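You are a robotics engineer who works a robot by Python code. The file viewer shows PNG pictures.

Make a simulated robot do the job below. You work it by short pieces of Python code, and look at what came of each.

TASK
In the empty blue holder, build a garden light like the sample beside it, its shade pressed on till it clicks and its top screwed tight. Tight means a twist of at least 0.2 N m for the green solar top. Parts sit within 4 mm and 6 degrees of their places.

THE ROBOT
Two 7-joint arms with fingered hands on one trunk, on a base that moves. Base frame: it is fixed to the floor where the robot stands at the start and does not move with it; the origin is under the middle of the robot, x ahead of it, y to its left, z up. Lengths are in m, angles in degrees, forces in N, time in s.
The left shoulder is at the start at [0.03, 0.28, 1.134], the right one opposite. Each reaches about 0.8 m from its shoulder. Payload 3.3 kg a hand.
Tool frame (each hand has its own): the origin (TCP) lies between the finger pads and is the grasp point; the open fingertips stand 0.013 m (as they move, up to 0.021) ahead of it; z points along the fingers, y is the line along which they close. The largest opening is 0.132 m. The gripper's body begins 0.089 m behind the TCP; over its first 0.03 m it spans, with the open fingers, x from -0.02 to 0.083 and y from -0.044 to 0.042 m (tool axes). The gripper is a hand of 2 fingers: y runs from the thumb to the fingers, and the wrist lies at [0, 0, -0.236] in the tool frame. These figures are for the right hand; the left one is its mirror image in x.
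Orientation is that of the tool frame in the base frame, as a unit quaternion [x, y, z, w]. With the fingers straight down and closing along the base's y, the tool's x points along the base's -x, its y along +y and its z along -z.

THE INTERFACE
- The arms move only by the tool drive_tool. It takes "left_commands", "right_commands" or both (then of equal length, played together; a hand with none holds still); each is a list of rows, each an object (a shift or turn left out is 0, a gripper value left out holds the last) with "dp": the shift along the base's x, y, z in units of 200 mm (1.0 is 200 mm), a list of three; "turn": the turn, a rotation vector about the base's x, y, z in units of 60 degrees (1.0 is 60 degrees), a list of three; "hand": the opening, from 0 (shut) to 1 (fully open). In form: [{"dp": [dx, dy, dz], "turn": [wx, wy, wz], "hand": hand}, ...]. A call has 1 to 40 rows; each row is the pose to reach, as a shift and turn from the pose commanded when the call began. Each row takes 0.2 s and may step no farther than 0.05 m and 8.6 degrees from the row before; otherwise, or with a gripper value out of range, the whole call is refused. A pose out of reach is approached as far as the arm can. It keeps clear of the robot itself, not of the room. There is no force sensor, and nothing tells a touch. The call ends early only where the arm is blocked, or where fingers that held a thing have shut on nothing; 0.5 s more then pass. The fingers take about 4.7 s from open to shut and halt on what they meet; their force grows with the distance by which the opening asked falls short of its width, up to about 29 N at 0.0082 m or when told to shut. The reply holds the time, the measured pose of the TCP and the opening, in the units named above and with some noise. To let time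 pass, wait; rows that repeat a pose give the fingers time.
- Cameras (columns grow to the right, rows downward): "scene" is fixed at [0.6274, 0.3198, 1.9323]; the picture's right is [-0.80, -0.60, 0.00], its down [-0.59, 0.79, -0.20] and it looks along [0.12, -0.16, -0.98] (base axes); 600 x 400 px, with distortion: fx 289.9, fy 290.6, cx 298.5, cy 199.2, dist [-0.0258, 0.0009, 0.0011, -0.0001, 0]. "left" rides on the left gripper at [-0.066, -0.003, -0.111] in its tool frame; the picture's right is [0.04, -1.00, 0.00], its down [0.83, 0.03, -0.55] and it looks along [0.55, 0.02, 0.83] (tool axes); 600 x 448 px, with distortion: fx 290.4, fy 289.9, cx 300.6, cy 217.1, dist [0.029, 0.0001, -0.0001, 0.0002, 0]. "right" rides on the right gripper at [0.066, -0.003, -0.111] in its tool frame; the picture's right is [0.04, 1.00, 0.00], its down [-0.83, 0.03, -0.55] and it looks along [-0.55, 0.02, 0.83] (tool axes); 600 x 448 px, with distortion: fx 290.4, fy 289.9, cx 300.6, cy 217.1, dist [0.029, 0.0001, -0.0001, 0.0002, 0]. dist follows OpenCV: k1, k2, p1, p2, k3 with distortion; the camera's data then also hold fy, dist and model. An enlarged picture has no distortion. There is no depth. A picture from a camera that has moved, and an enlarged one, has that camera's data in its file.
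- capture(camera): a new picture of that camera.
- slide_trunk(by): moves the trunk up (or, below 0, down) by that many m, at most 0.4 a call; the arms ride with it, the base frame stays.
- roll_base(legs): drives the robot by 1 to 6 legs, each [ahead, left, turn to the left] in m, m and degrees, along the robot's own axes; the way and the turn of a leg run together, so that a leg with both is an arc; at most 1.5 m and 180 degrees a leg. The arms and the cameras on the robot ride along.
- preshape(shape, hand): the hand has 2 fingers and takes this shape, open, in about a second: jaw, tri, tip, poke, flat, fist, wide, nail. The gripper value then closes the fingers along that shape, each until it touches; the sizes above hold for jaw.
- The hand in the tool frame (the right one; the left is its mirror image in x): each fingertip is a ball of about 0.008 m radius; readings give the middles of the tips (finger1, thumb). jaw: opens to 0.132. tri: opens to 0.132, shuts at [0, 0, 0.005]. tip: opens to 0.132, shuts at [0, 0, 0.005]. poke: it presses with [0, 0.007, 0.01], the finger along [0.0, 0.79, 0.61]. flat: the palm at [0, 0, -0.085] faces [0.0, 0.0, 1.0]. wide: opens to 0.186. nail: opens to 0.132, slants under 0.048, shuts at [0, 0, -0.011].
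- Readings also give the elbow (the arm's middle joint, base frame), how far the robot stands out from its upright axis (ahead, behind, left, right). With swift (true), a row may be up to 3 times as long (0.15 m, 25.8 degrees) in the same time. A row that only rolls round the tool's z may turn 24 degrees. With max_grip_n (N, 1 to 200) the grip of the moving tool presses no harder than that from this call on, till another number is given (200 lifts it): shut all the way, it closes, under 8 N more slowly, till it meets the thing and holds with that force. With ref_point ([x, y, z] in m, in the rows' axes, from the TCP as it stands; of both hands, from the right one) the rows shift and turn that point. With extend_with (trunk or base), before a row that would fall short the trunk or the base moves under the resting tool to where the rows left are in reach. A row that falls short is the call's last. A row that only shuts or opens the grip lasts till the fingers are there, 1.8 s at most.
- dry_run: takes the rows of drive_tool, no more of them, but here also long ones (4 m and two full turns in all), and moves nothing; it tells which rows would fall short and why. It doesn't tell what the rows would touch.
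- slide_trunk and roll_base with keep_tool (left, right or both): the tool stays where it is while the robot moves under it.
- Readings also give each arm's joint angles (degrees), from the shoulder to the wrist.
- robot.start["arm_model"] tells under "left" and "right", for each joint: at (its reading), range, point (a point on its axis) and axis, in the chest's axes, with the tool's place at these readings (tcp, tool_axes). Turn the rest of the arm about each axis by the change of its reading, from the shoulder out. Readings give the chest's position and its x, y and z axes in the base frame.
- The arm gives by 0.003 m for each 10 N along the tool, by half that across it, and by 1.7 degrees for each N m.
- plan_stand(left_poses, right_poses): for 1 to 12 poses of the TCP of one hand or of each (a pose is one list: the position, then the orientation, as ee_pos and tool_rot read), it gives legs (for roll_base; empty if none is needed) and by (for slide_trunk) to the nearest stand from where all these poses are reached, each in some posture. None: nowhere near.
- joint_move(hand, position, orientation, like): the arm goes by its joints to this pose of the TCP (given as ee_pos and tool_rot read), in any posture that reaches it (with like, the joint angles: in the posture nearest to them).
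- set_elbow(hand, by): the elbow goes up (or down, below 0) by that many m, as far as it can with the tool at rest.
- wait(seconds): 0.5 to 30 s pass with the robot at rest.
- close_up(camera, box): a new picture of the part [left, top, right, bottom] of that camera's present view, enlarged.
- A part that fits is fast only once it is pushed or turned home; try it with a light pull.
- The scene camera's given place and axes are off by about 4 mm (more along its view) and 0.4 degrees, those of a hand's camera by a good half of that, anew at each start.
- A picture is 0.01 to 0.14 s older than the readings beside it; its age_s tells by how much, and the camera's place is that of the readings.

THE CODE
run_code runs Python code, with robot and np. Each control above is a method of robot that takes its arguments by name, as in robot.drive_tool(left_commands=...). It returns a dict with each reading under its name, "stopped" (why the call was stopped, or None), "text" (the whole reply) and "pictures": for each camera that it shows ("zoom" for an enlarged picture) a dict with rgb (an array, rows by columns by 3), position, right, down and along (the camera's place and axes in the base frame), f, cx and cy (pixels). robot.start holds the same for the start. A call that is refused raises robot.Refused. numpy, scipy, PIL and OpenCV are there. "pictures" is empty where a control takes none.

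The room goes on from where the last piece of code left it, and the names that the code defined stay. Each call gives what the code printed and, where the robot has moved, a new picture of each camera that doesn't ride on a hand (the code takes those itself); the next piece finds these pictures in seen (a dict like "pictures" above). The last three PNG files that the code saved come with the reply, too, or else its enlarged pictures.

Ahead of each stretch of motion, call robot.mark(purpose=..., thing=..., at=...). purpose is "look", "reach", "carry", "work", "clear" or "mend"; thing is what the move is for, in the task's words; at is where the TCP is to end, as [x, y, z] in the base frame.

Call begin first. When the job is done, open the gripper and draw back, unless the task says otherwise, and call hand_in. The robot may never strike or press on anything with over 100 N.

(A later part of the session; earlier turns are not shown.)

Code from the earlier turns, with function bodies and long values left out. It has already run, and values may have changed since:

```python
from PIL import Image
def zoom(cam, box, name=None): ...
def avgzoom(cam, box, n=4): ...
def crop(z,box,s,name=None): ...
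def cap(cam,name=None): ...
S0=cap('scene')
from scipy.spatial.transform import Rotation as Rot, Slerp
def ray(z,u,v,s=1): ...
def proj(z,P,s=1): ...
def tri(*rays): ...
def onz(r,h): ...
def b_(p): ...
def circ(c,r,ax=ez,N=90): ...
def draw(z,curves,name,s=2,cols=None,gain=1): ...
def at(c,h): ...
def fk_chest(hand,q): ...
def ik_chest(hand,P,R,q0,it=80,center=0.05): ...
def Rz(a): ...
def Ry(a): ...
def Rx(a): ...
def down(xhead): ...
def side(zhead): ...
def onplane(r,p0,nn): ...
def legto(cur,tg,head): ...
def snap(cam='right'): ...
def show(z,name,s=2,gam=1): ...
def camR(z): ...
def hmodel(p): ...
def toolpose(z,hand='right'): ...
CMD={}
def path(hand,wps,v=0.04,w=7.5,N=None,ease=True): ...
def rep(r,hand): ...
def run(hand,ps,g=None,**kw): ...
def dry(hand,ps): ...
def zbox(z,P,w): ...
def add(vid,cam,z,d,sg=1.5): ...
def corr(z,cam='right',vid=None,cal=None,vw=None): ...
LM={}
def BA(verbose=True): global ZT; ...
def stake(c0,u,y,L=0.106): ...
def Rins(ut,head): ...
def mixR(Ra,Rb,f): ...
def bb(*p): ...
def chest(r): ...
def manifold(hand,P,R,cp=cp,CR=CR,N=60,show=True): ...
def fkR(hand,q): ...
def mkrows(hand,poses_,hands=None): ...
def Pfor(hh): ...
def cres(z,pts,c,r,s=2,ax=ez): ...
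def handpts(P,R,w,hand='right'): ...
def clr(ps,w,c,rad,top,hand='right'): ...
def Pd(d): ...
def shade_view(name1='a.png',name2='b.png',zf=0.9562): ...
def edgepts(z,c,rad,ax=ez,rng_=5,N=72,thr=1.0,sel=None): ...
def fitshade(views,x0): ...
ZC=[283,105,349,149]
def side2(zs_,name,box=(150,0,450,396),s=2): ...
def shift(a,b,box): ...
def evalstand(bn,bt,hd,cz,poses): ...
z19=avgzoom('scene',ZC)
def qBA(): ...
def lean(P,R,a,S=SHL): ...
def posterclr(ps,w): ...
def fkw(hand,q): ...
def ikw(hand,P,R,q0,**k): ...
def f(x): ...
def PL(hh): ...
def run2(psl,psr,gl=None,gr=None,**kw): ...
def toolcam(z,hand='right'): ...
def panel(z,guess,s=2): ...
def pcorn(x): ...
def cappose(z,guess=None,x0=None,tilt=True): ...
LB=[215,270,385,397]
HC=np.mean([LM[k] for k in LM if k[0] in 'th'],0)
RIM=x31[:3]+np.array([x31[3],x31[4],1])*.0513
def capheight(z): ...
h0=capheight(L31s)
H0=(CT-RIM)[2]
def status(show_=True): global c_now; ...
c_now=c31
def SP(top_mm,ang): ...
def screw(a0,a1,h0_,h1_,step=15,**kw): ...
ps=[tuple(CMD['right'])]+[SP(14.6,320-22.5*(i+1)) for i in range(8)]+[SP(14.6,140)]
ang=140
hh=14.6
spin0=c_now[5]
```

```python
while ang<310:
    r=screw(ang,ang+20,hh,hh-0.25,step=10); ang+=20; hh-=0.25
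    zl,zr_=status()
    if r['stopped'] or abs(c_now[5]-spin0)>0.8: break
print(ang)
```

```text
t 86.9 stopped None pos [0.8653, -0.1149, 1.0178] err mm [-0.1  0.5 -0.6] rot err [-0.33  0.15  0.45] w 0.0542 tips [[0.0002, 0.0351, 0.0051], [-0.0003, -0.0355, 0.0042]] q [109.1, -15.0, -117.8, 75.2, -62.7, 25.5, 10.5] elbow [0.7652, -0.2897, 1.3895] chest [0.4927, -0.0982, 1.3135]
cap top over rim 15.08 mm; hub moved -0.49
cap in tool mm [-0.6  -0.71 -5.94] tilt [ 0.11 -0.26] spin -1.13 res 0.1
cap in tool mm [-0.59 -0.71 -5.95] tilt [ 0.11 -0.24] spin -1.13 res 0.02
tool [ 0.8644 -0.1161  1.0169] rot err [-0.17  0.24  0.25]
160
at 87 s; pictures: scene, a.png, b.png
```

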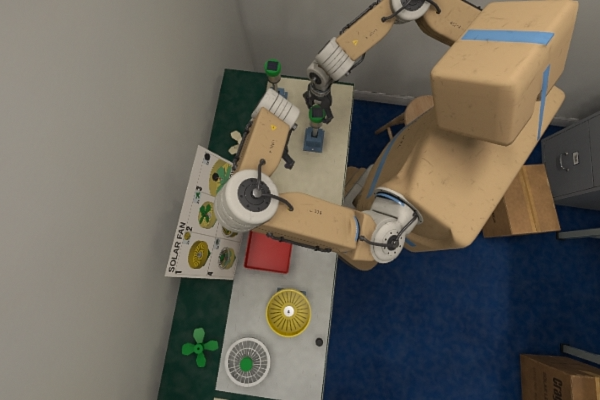

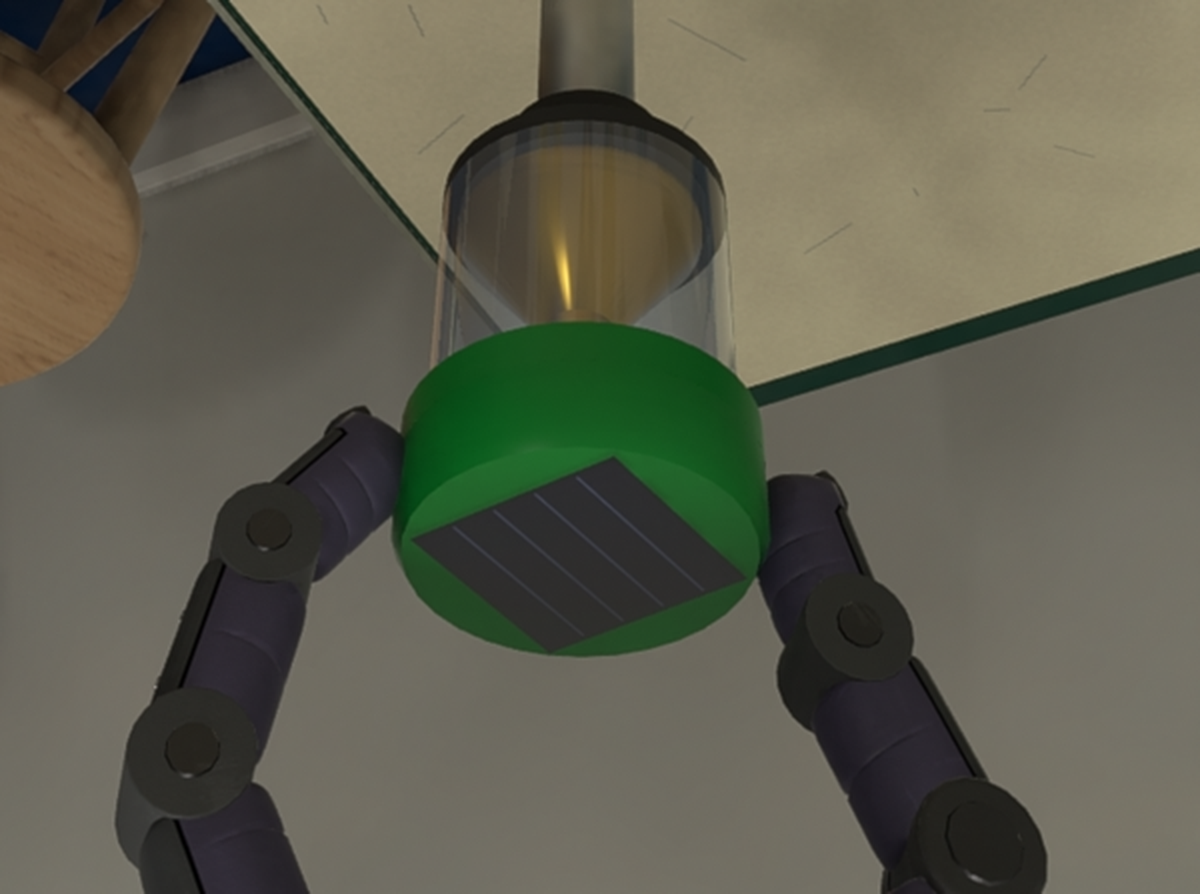

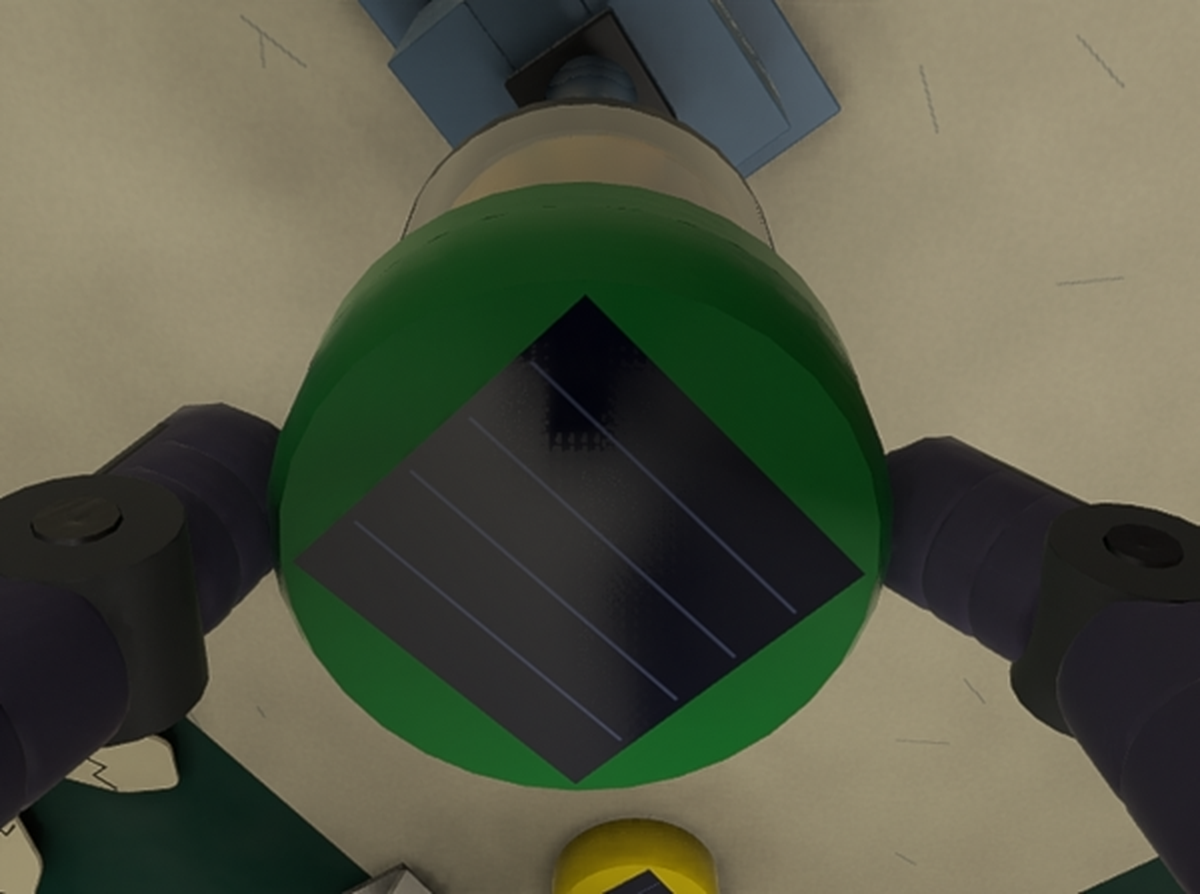

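```python
r=screw(ang,ang+6,hh,hh,step=3); ang+=6
zl,zr_=status()
```

```text
t 87.6 stopped None pos [0.8654, -0.1148, 1.0181] err mm [ 0.1  0.6 -0.3] rot err [-0.31  0.33  0.41] w 0.0539 tips [[0.0002, 0.0351, 0.0051], [-0.0003, -0.0355, 0.0042]] q [108.5, -15.0, -116.7, 74.5, -64.2, 24.9, 15.4] elbow [0.7636, -0.2908, 1.3892] chest [0.4927, -0.0981, 1.3134]
cap top over rim 15.03 mm; hub moved -0.50
cap in tool mm [-0.51 -0.72 -5.7 ] tilt [ 0.13 -0.4 ] spin -2.52 res 0.17
cap in tool mm [-0.5  -0.71 -5.7 ] tilt [ 0.13 -0.39] spin -2.53 res 0.19
tool [ 0.8653 -0.1151  1.0185] rot err [-0.21  0.2   0.26]
at 88 s; pictures: scene, a.png, b.png
```

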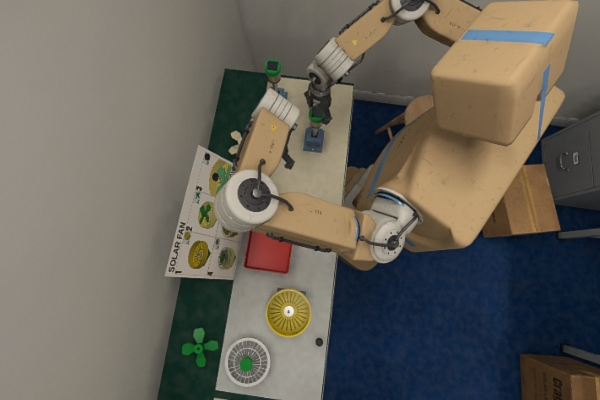

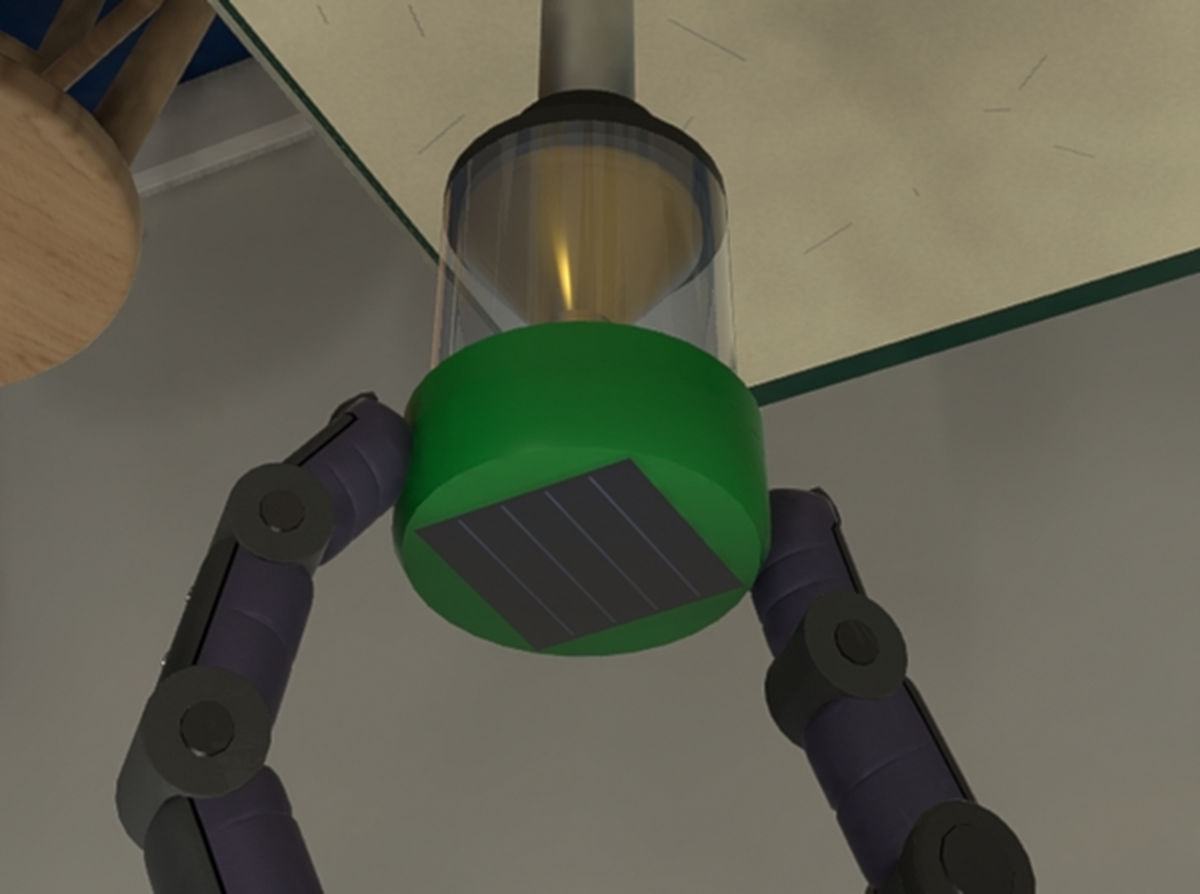

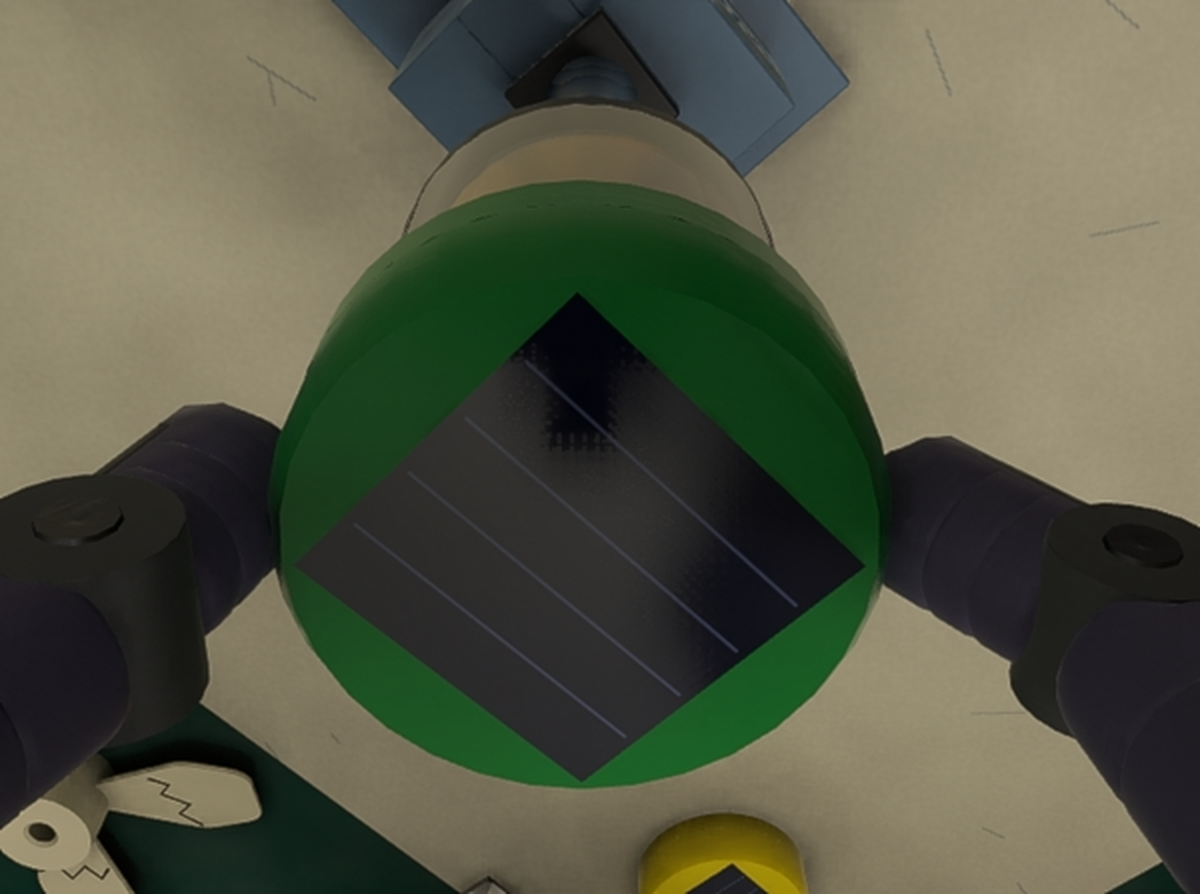

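```python
def yawerr(r,z):
    a=Rot.from_matrix(Rot.from_quat(r['right_tool_rot']).as_matrix()@CMD['right'][1].T).as_rotvec(degrees=True)[2]
    b=Rot.from_matrix(toolpose(z)[1]@CMD['right'][1].T).as_rotvec(degrees=True)[2]; return (a+b)/2
ZL=[zl]
for i in range(2):
    s0=c_now[5]
    r=screw(ang,ang+10,hh,hh-0.05,step=5); ang+=10; hh-=0.05
    c_now[5]-=3
    zl,zr_=status(); ZL.append(zl); ye=yawerr(r,zr_); print('ang',ang,'slip',s0-c_now[5],'yaw give',ye)
    if r['stopped'] or ye>0.7 or s0-c_now[5]>6.5: break
```

```text
t 88.3 stopped None pos [0.8655, -0.1153, 1.0182] err mm [ 0.2  0.  -0.2] rot err [-0.17  0.18  0.34] w 0.0534 tips [[0.0002, 0.0351, 0.0051], [0.0, -0.0354, 0.0039]] q [107.2, -14.3, -114.6, 74.0, -66.6, 23.3, 24.2] elbow [0.7659, -0.2933, 1.3833] chest [0.4926, -0.0981, 1.3134]
cap top over rim 15.12 mm; hub moved -0.35
cap in tool mm [-1.   -0.59 -5.63] tilt [-0.22 -0.18] spin -8.06 res 0.09
cap in tool mm [-0.99 -0.58 -5.64] tilt [-0.19 -0.16] spin -8.07 res 0.08
tool [ 0.8658 -0.1159  1.0185] rot err [-0.09  0.05  0.19]
ang 176 slip 5.538700496704733 yaw give 0.2636179911673261
t 89.3 stopped None pos [0.8652, -0.1148, 1.0183] err mm [-0.1  0.4 -0. ] rot err [-0.26  0.15  0.59] w 0.0532 tips [[0.0, 0.0347, 0.0049], [0.0, -0.0354, 0.0039]] q [106.0, -14.1, -112.7, 73.2, -68.9, 21.9, 32.6] elbow [0.7692, -0.2919, 1.3766] chest [0.4926, -0.0982, 1.3134]
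cap top over rim 15.01 mm; hub moved -0.51
cap in tool mm [-0.25 -0.61 -5.72] tilt [-0.13  0.07] spin -11.6 res 0.2
cap in tool mm [-0.24 -0.61 -5.71] tilt [-0.1   0.08] spin -11.59 res 0.21
tool [ 0.8669 -0.1164  1.0179] rot err [-0.22  0.16  0.65]
ang 186 slip 3.5206359060189243 yaw give 0.6172945375635572
at 89 s; pictures: scene, a.png, b.png
```

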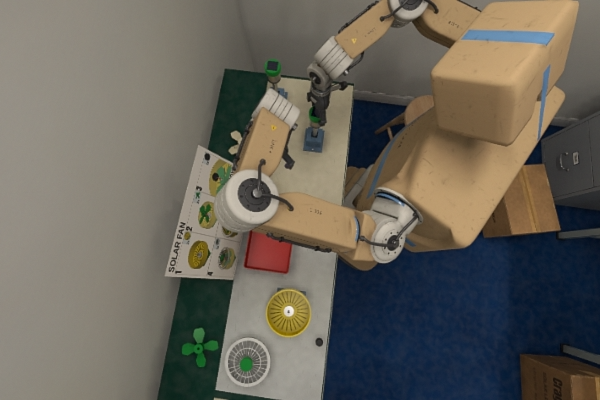

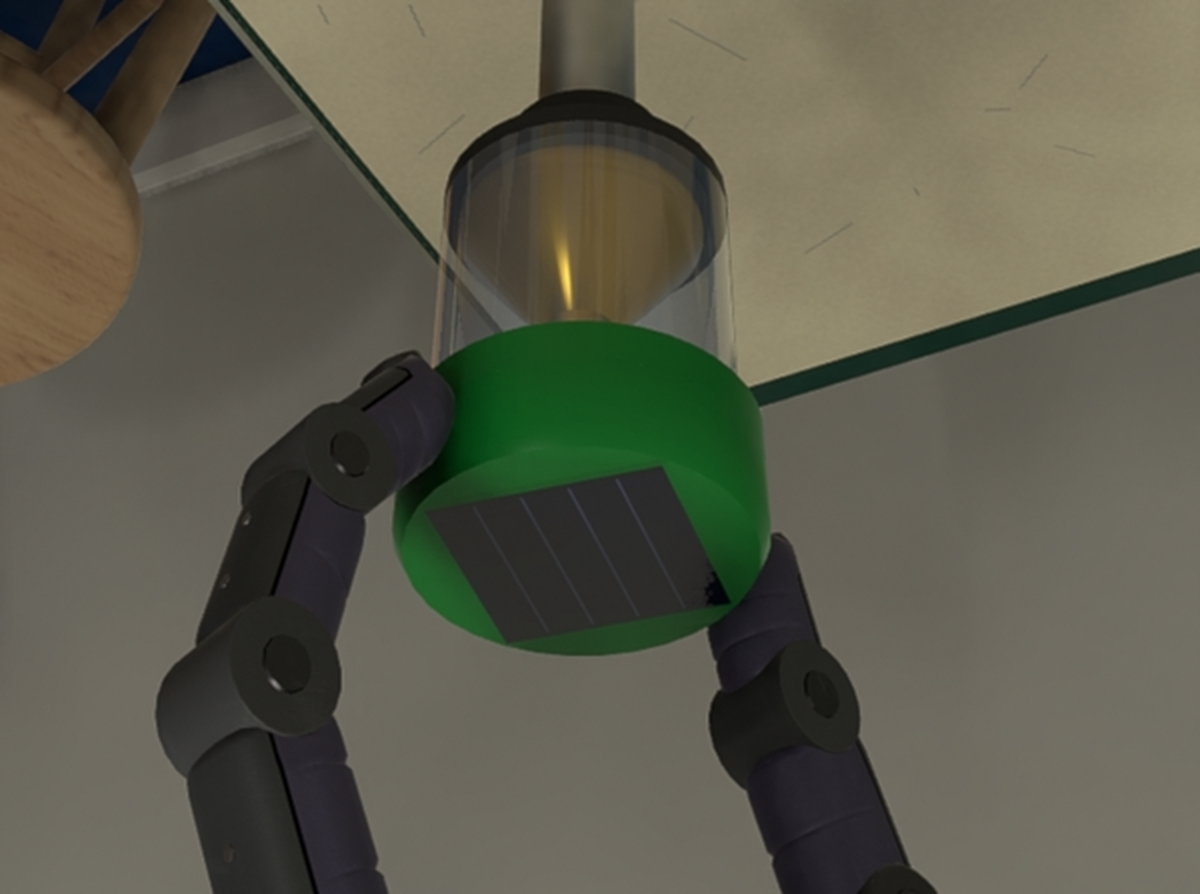

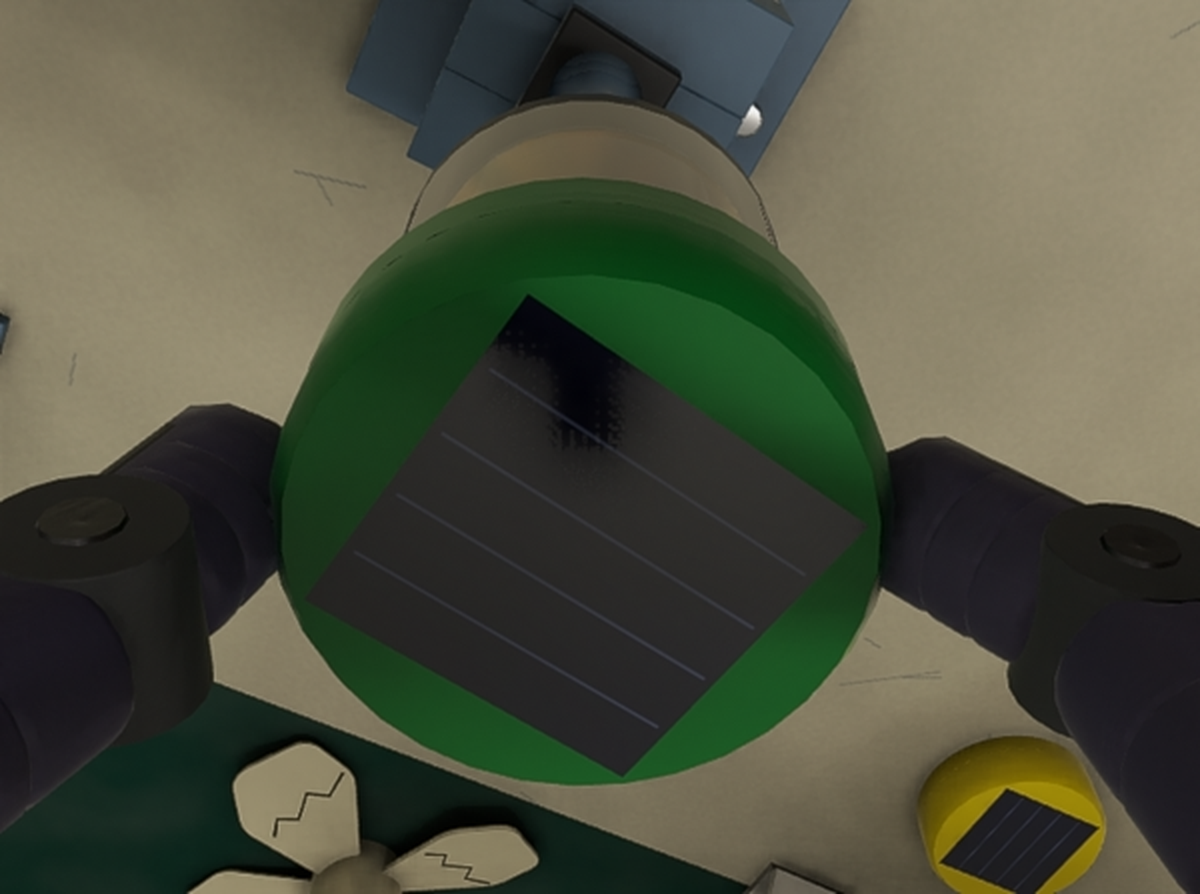

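```python
s0=c_now[5]
r=screw(ang,ang+10,hh,hh,step=5); ang+=10
c_now[5]-=5
zl,zr_=status(); ZL.append(zl); ye=yawerr(r,zr_); print('ang',ang,'slip',s0-c_now[5],'yaw give',ye)
def avgcap(cam,n=4):
    zs_=[cap(cam) for i in range(n)]; z=dict(zs_[0]); z['rgb']=np.mean([q['rgb'] for q in zs_],0).astype(np.uint8); return z
Rload=avgcap('right'); show(Rload,'c.png')
```

```text
t 90.2 stopped None pos [0.8657, -0.1141, 1.0181] err mm [ 0.4  1.  -0.2] rot err [-0.15  0.23  1.05] w 0.0537 tips [[0.0005, 0.0355, 0.0047], [0.0, -0.0354, 0.0039]] q [104.8, -13.9, -110.9, 72.2, -71.0, 20.6, 40.8] elbow [0.7697, -0.2945, 1.3767] chest [0.4926, -0.0982, 1.3135]
cap top over rim 15.12 mm; hub moved -0.35
cap in tool mm [ 0.5  -0.62 -5.46] tilt [-0.05 -0.09] spin -18.75 res 0.09
cap in tool mm [ 0.51 -0.61 -5.48] tilt [-0.03 -0.06] spin -18.77 res 0.17
tool [ 0.8663 -0.1139  1.0178] rot err [-0.07  0.1   0.97]
ang 196 slip 7.1772977573711305 yaw give 1.0073189139239858
at 90 s; pictures: scene, a.png, b.png, c.png
```

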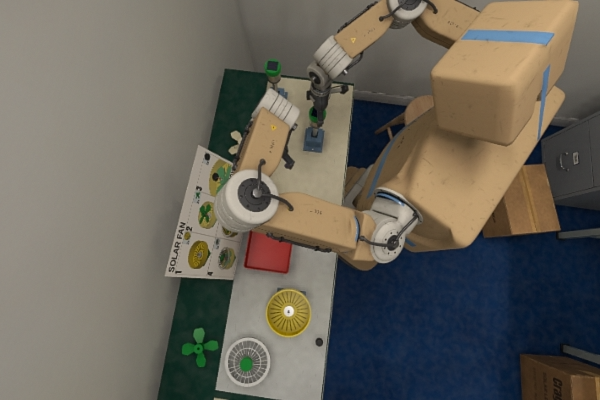

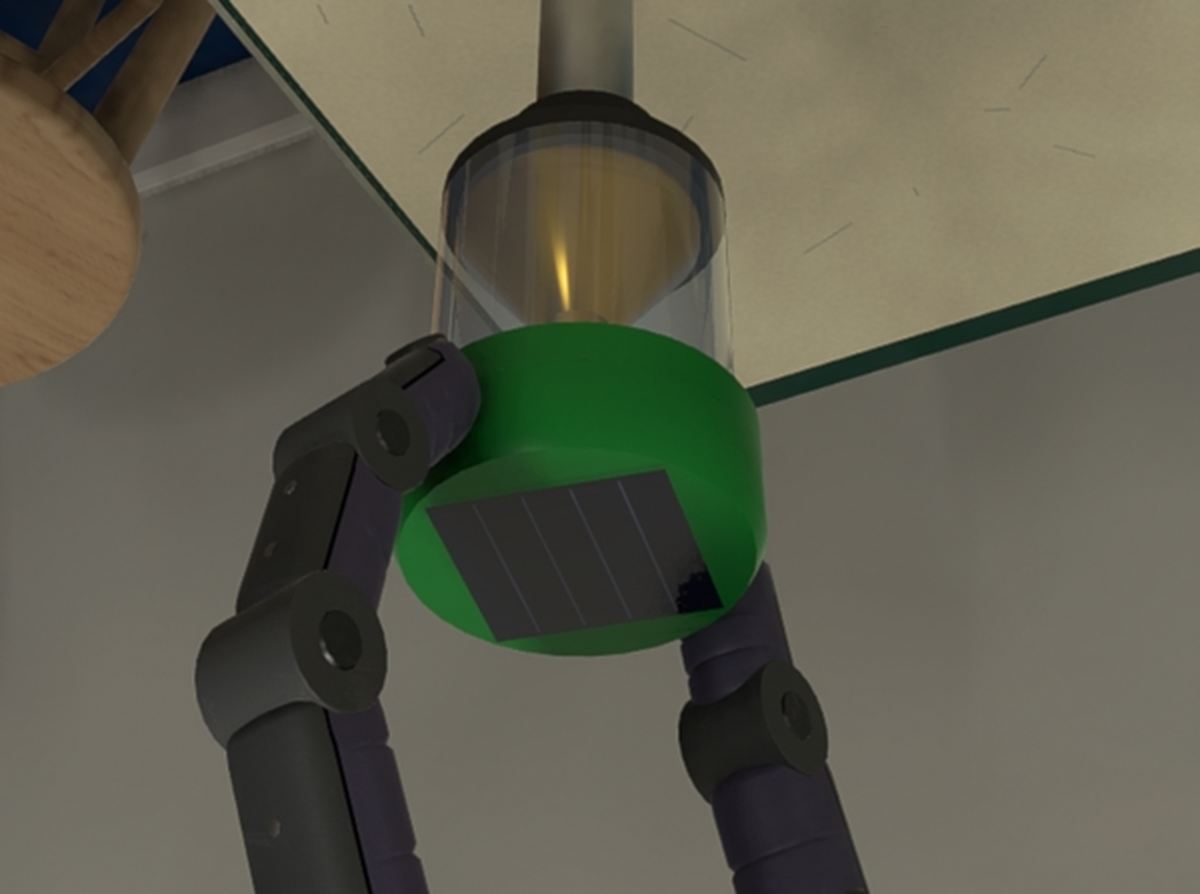

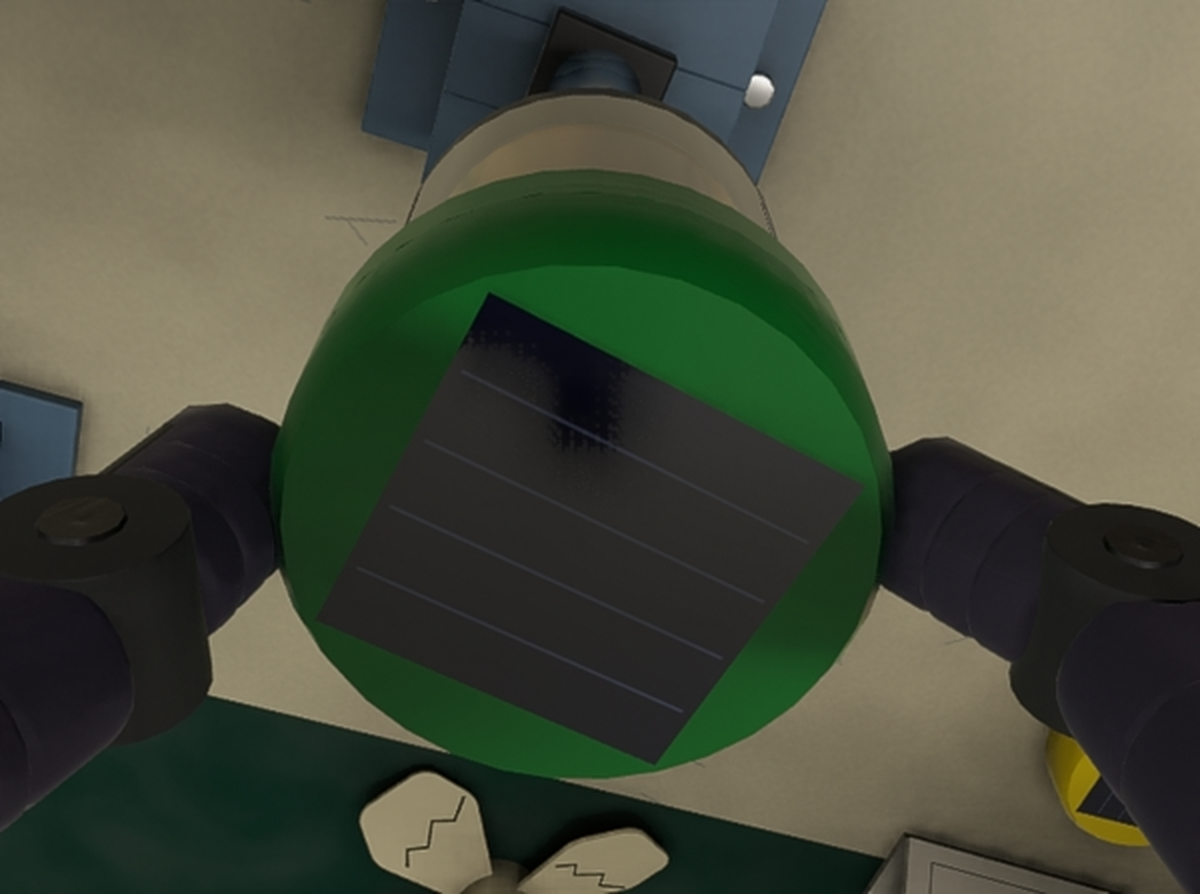

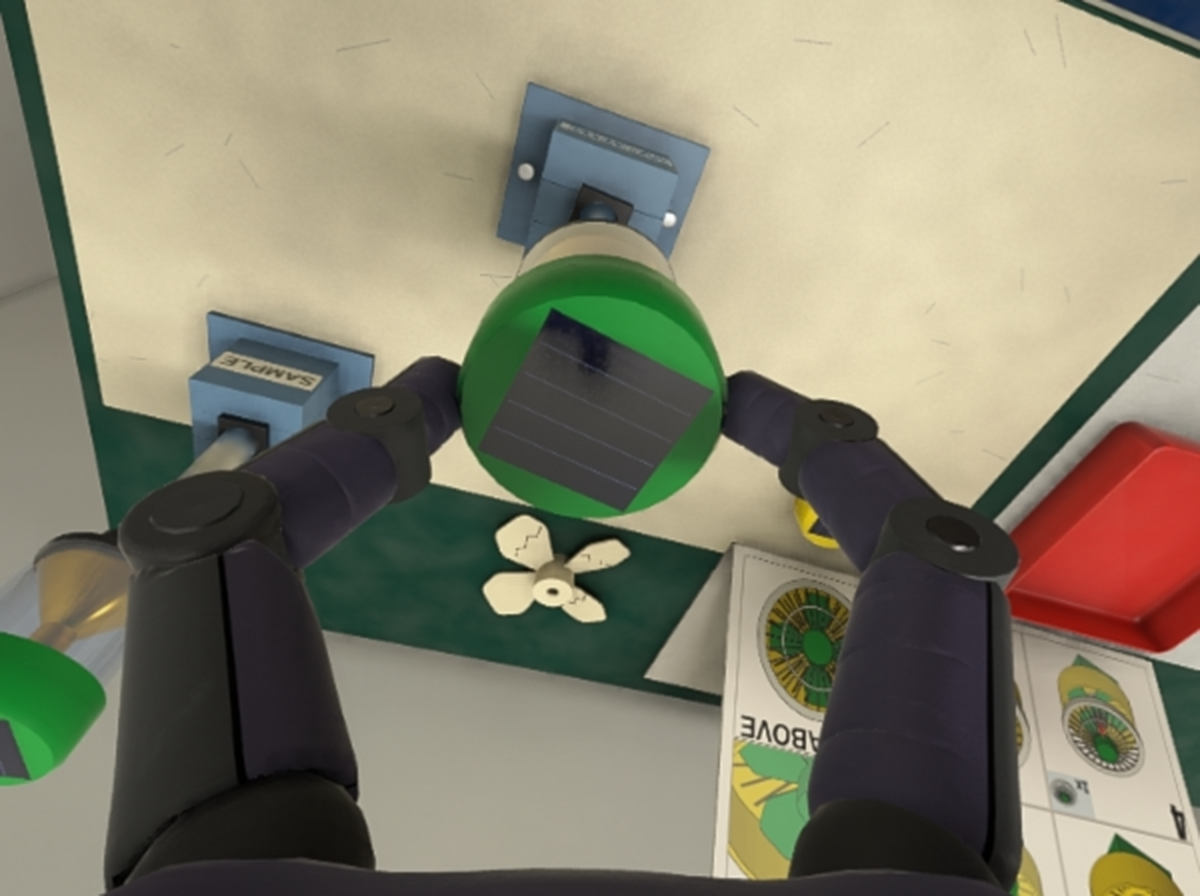

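```python
Pc,Rc=CMD['right']; END=bb(0.62,-0.68,1.11)
ps=path('right',[(Pc+[0,0,.035],Rc),(bb(.675,-.58,1.085),Rc),(END,Rc)],v=0.035)
d=dry('right',ps); print(clr(ps,.075,RIM,.03,1.024))
robot.mark(purpose="clear",thing="the finished garden light",at=END.tolist())
r=run('right',[(Pc,Rc)],0.57)
zl,zr_=status(False); print('yaw after release',yawerr(r,zr_))
if 'every row is in reach' in d['text']:
    r=run('right',ps,1.0)
    Lf=avgzoom('left',[160,180,440,389]); show(Lf,'a.png')
    zf=avgzoom('scene',[235,55,385,155]); show(zf,'b.png')
    zl=avgzoom('left',LB); h_=capheight(zl); print('cap top over rim',(H0+(h_[0]-h_[1])-(h0[0]-h0[1]))*1e3,'hub moved',(h_[1]-h0[1])*1e3)
    Rf=snap(); show(Rf,'c.png')
```

```text
8 rows: every row is in reach
right fingertips at the last pose, as now bent (base frame): [[0.848, -0.27, 1.104], [0.896, -0.321, 1.104]]
[5, 26, 38, 50, 72, 99, 122, 133]
t 91.3 stopped None pos [0.8661, -0.1144, 1.0179] err mm [ 0.8  0.7 -0.4] rot err [-0.04  0.27  0.07] w 0.0748 tips [[-0.0001, 0.0462, 0.0055], [0.0001, -0.0469, 0.0045]] q [104.7, -13.9, -110.9, 72.1, -71.2, 20.5, 41.6] elbow [0.769, -0.2972, 1.3699] chest [0.4925, -0.0981, 1.3134]
cap top over rim 15.12 mm; hub moved -0.39
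cap in tool mm [ 0.04 -0.29 -5.55] tilt [-0.18 -0.08] spin -21.66 res 0.14
cap in tool mm [ 0.04 -0.29 -5.56] tilt [-0.21 -0.08] spin -21.7 res 0.17
tool [ 0.8665 -0.1156  1.0184] rot err [-0.18  0.12 -0.03]
yaw after release 0.01727818575566369
t 93.9 stopped None pos [0.8726, -0.2969, 1.11] err mm [ 1.2 -1.2 -0. ] rot err [-0.04  0.27  0.07] w 0.1319 tips [[0.0001, 0.075, 0.0046], [0.0, -0.0746, 0.0052]] q [122.7, 18.7, -115.1, 100.2, -71.3, 27.4, 34.0] elbow [0.7409, -0.4584, 1.4562] chest [0.4923, -0.099, 1.3125]
cap top over rim 15.143162528409526 hub moved -1.091613220806531
at 94 s; pictures: scene, a.png, b.png, c.png
```

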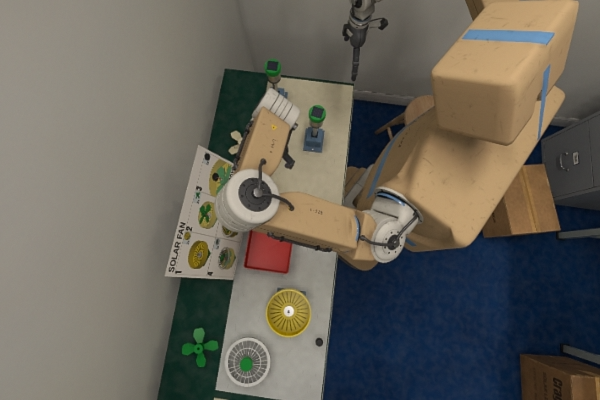

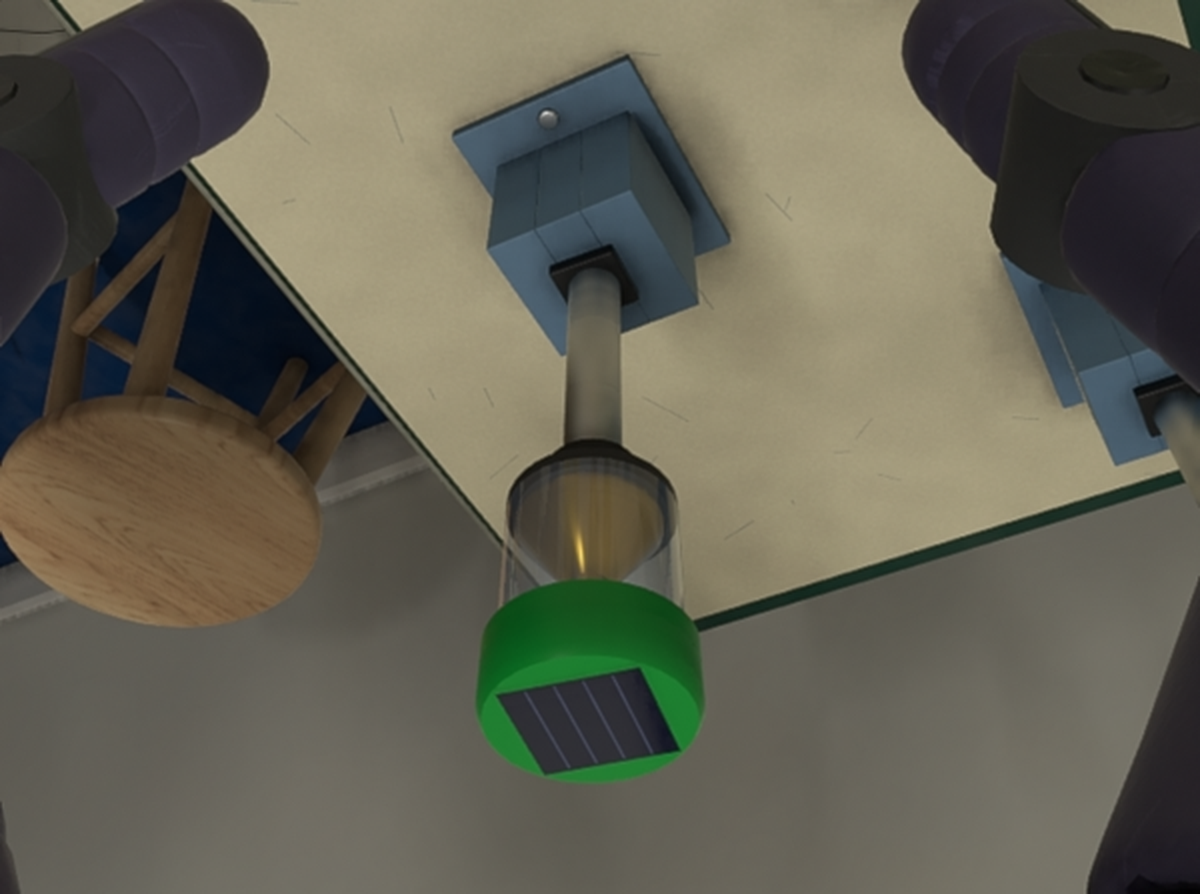

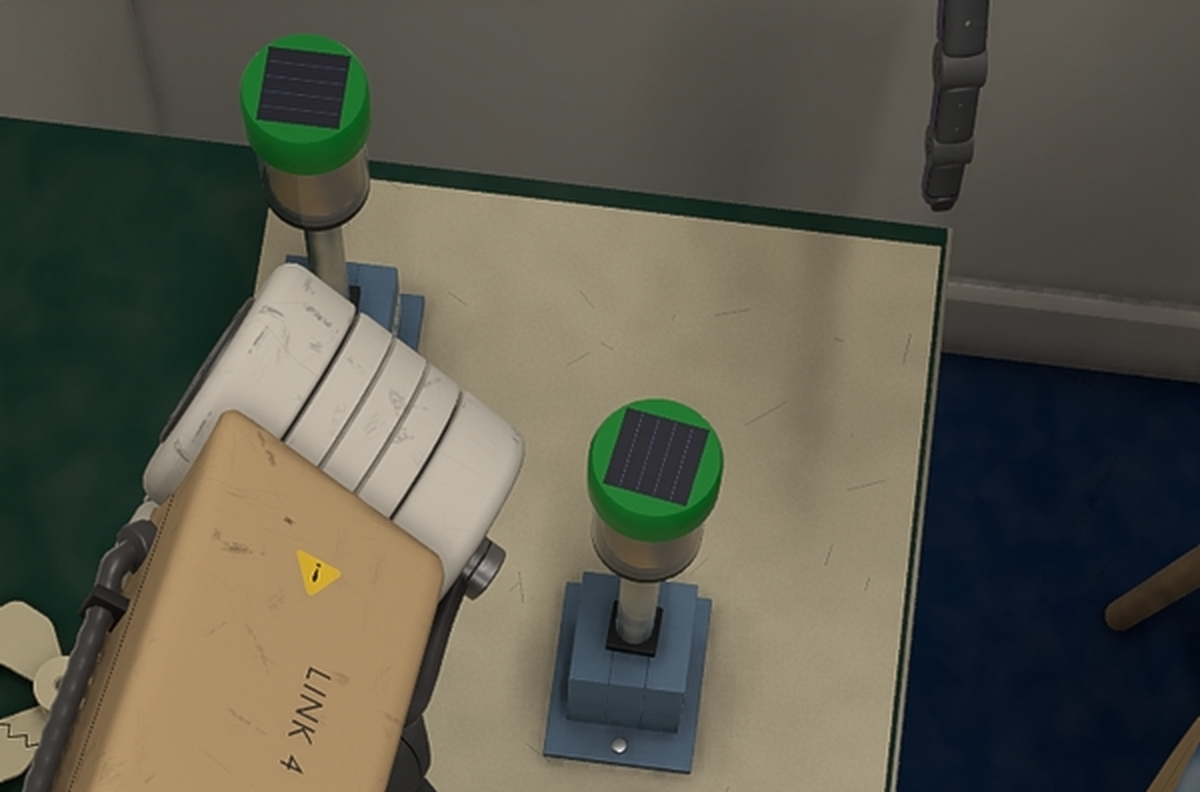

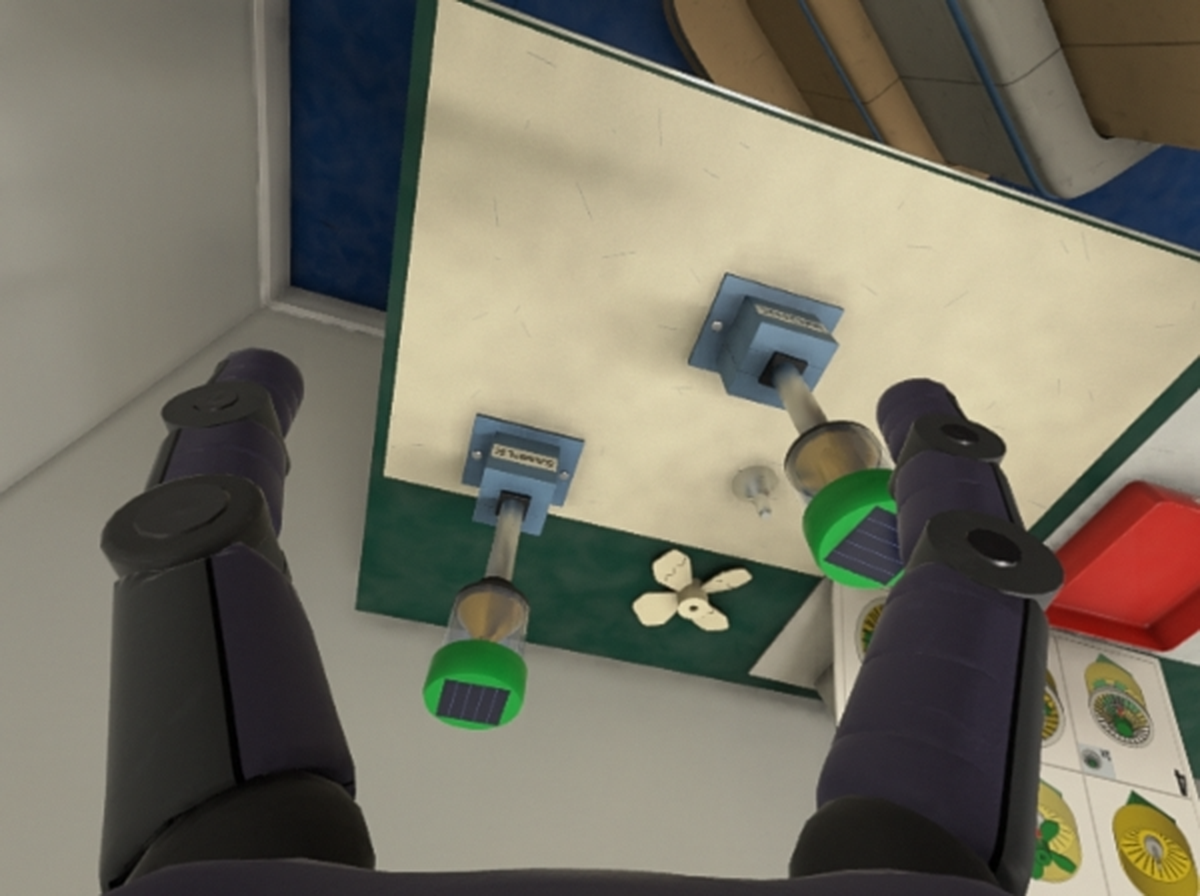

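```python
S=corr(zf,'scene')
cm=panel(zf,[(627,407),(709,429),(686,506),(603,484)]); cs_=panel(zf,[(268,46),(351,55),(339,129),(257,120)])
for nm,c,h_ in (('built',cm,HC),('sample',cs_,(LM['mBR']+LM['mFL'])/2)):
    p=np.mean([onz(ray(S,*q),h_[2]+.1812) for q in c],0); print(nm,'top centre off axis at sample height, mm',b_(p-h_)[:2]*1e3)
Rz_=avgzoom('right',[190,125,480,342]); show(Rz_,'a.png')
zc=avgzoom('scene',ZC); side2([z19,zc],'b.png')
print('collar shift px',shift(z19,zc,(262,255,310,287)))
Sf=avgcap('scene'); Image.fromarray(np.hstack([S0['rgb'][40:,150:370],Sf['rgb'][40:,150:370]])).resize((1100,900),Image.LANCZOS).save('c.png')
```

```text
built top centre off axis at sample height, mm [0.3374 0.1761]
sample top centre off axis at sample height, mm [0.8739 0.1609]
collar shift px (array([-0.7152,  0.0337], dtype=float32), 0.996)
at 94 s; pictures: a.png, b.png, c.png
```

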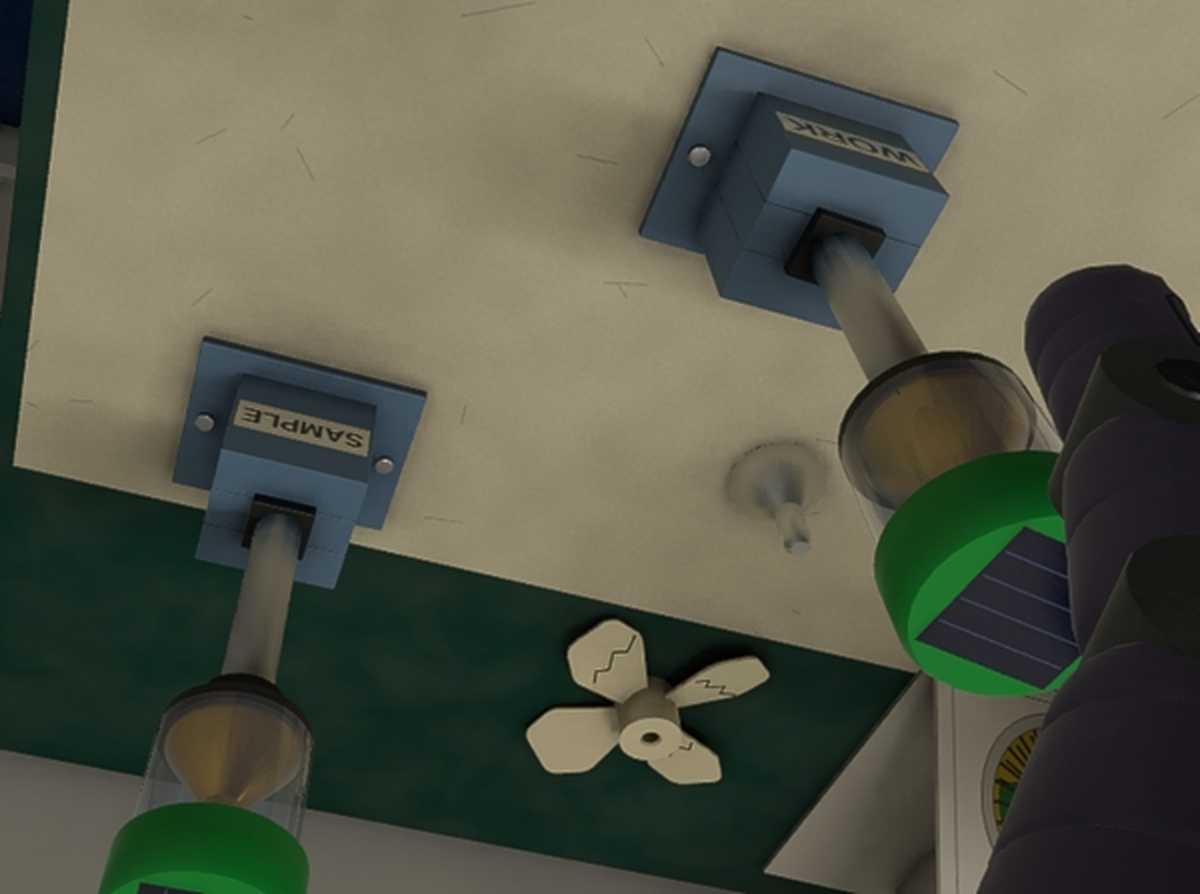

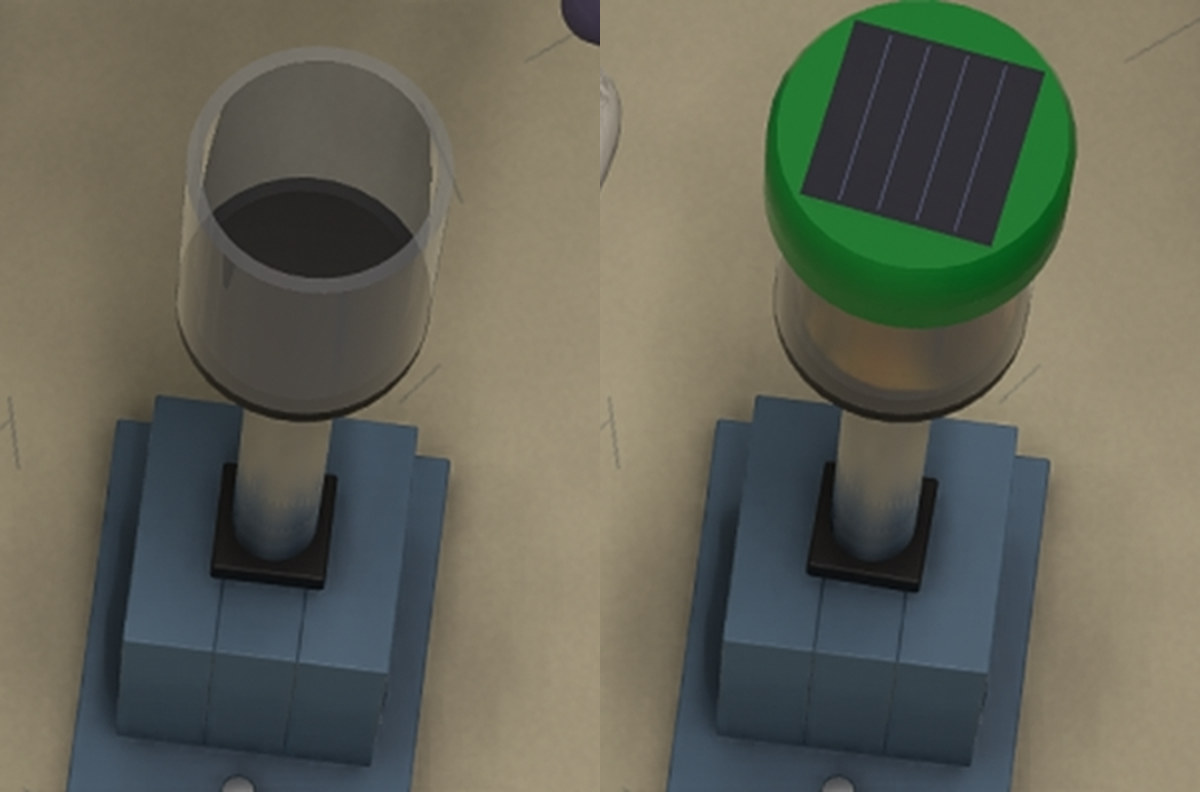

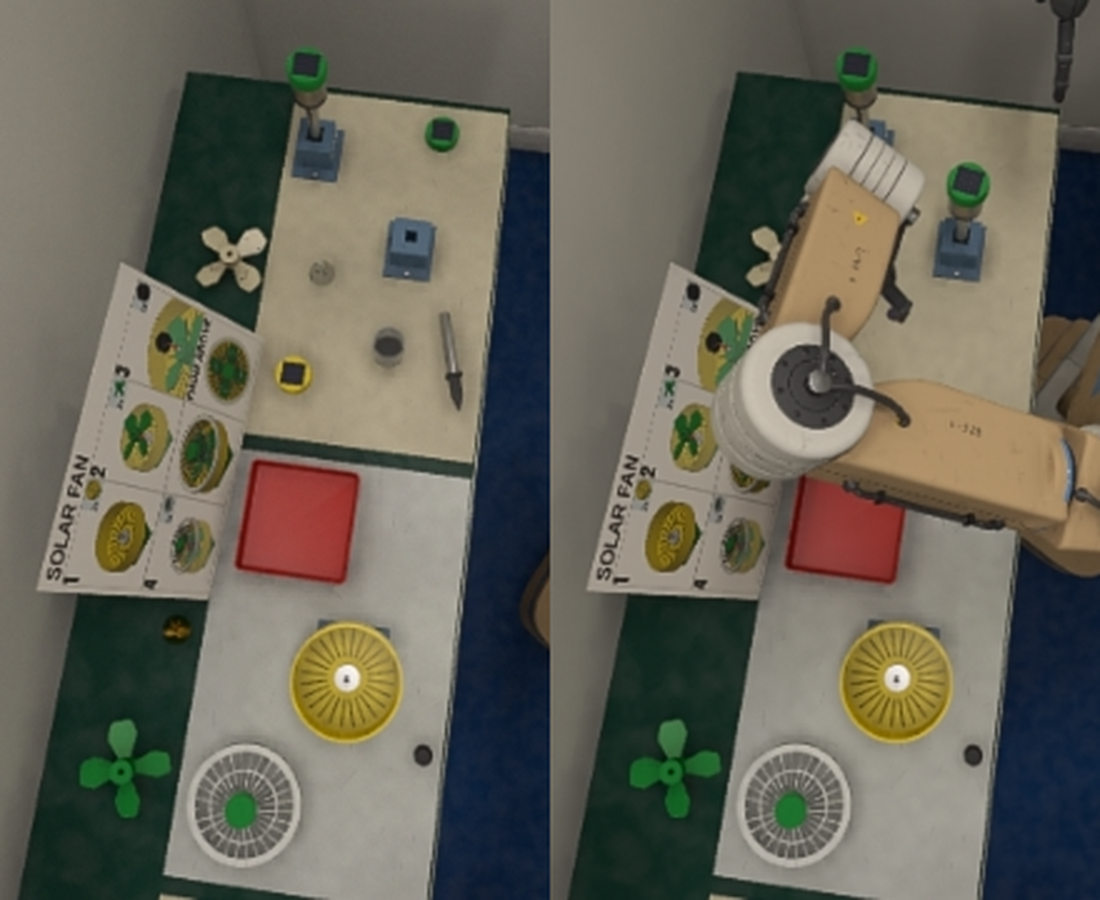

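Request:
hand_in()

```text
Handed in.
```

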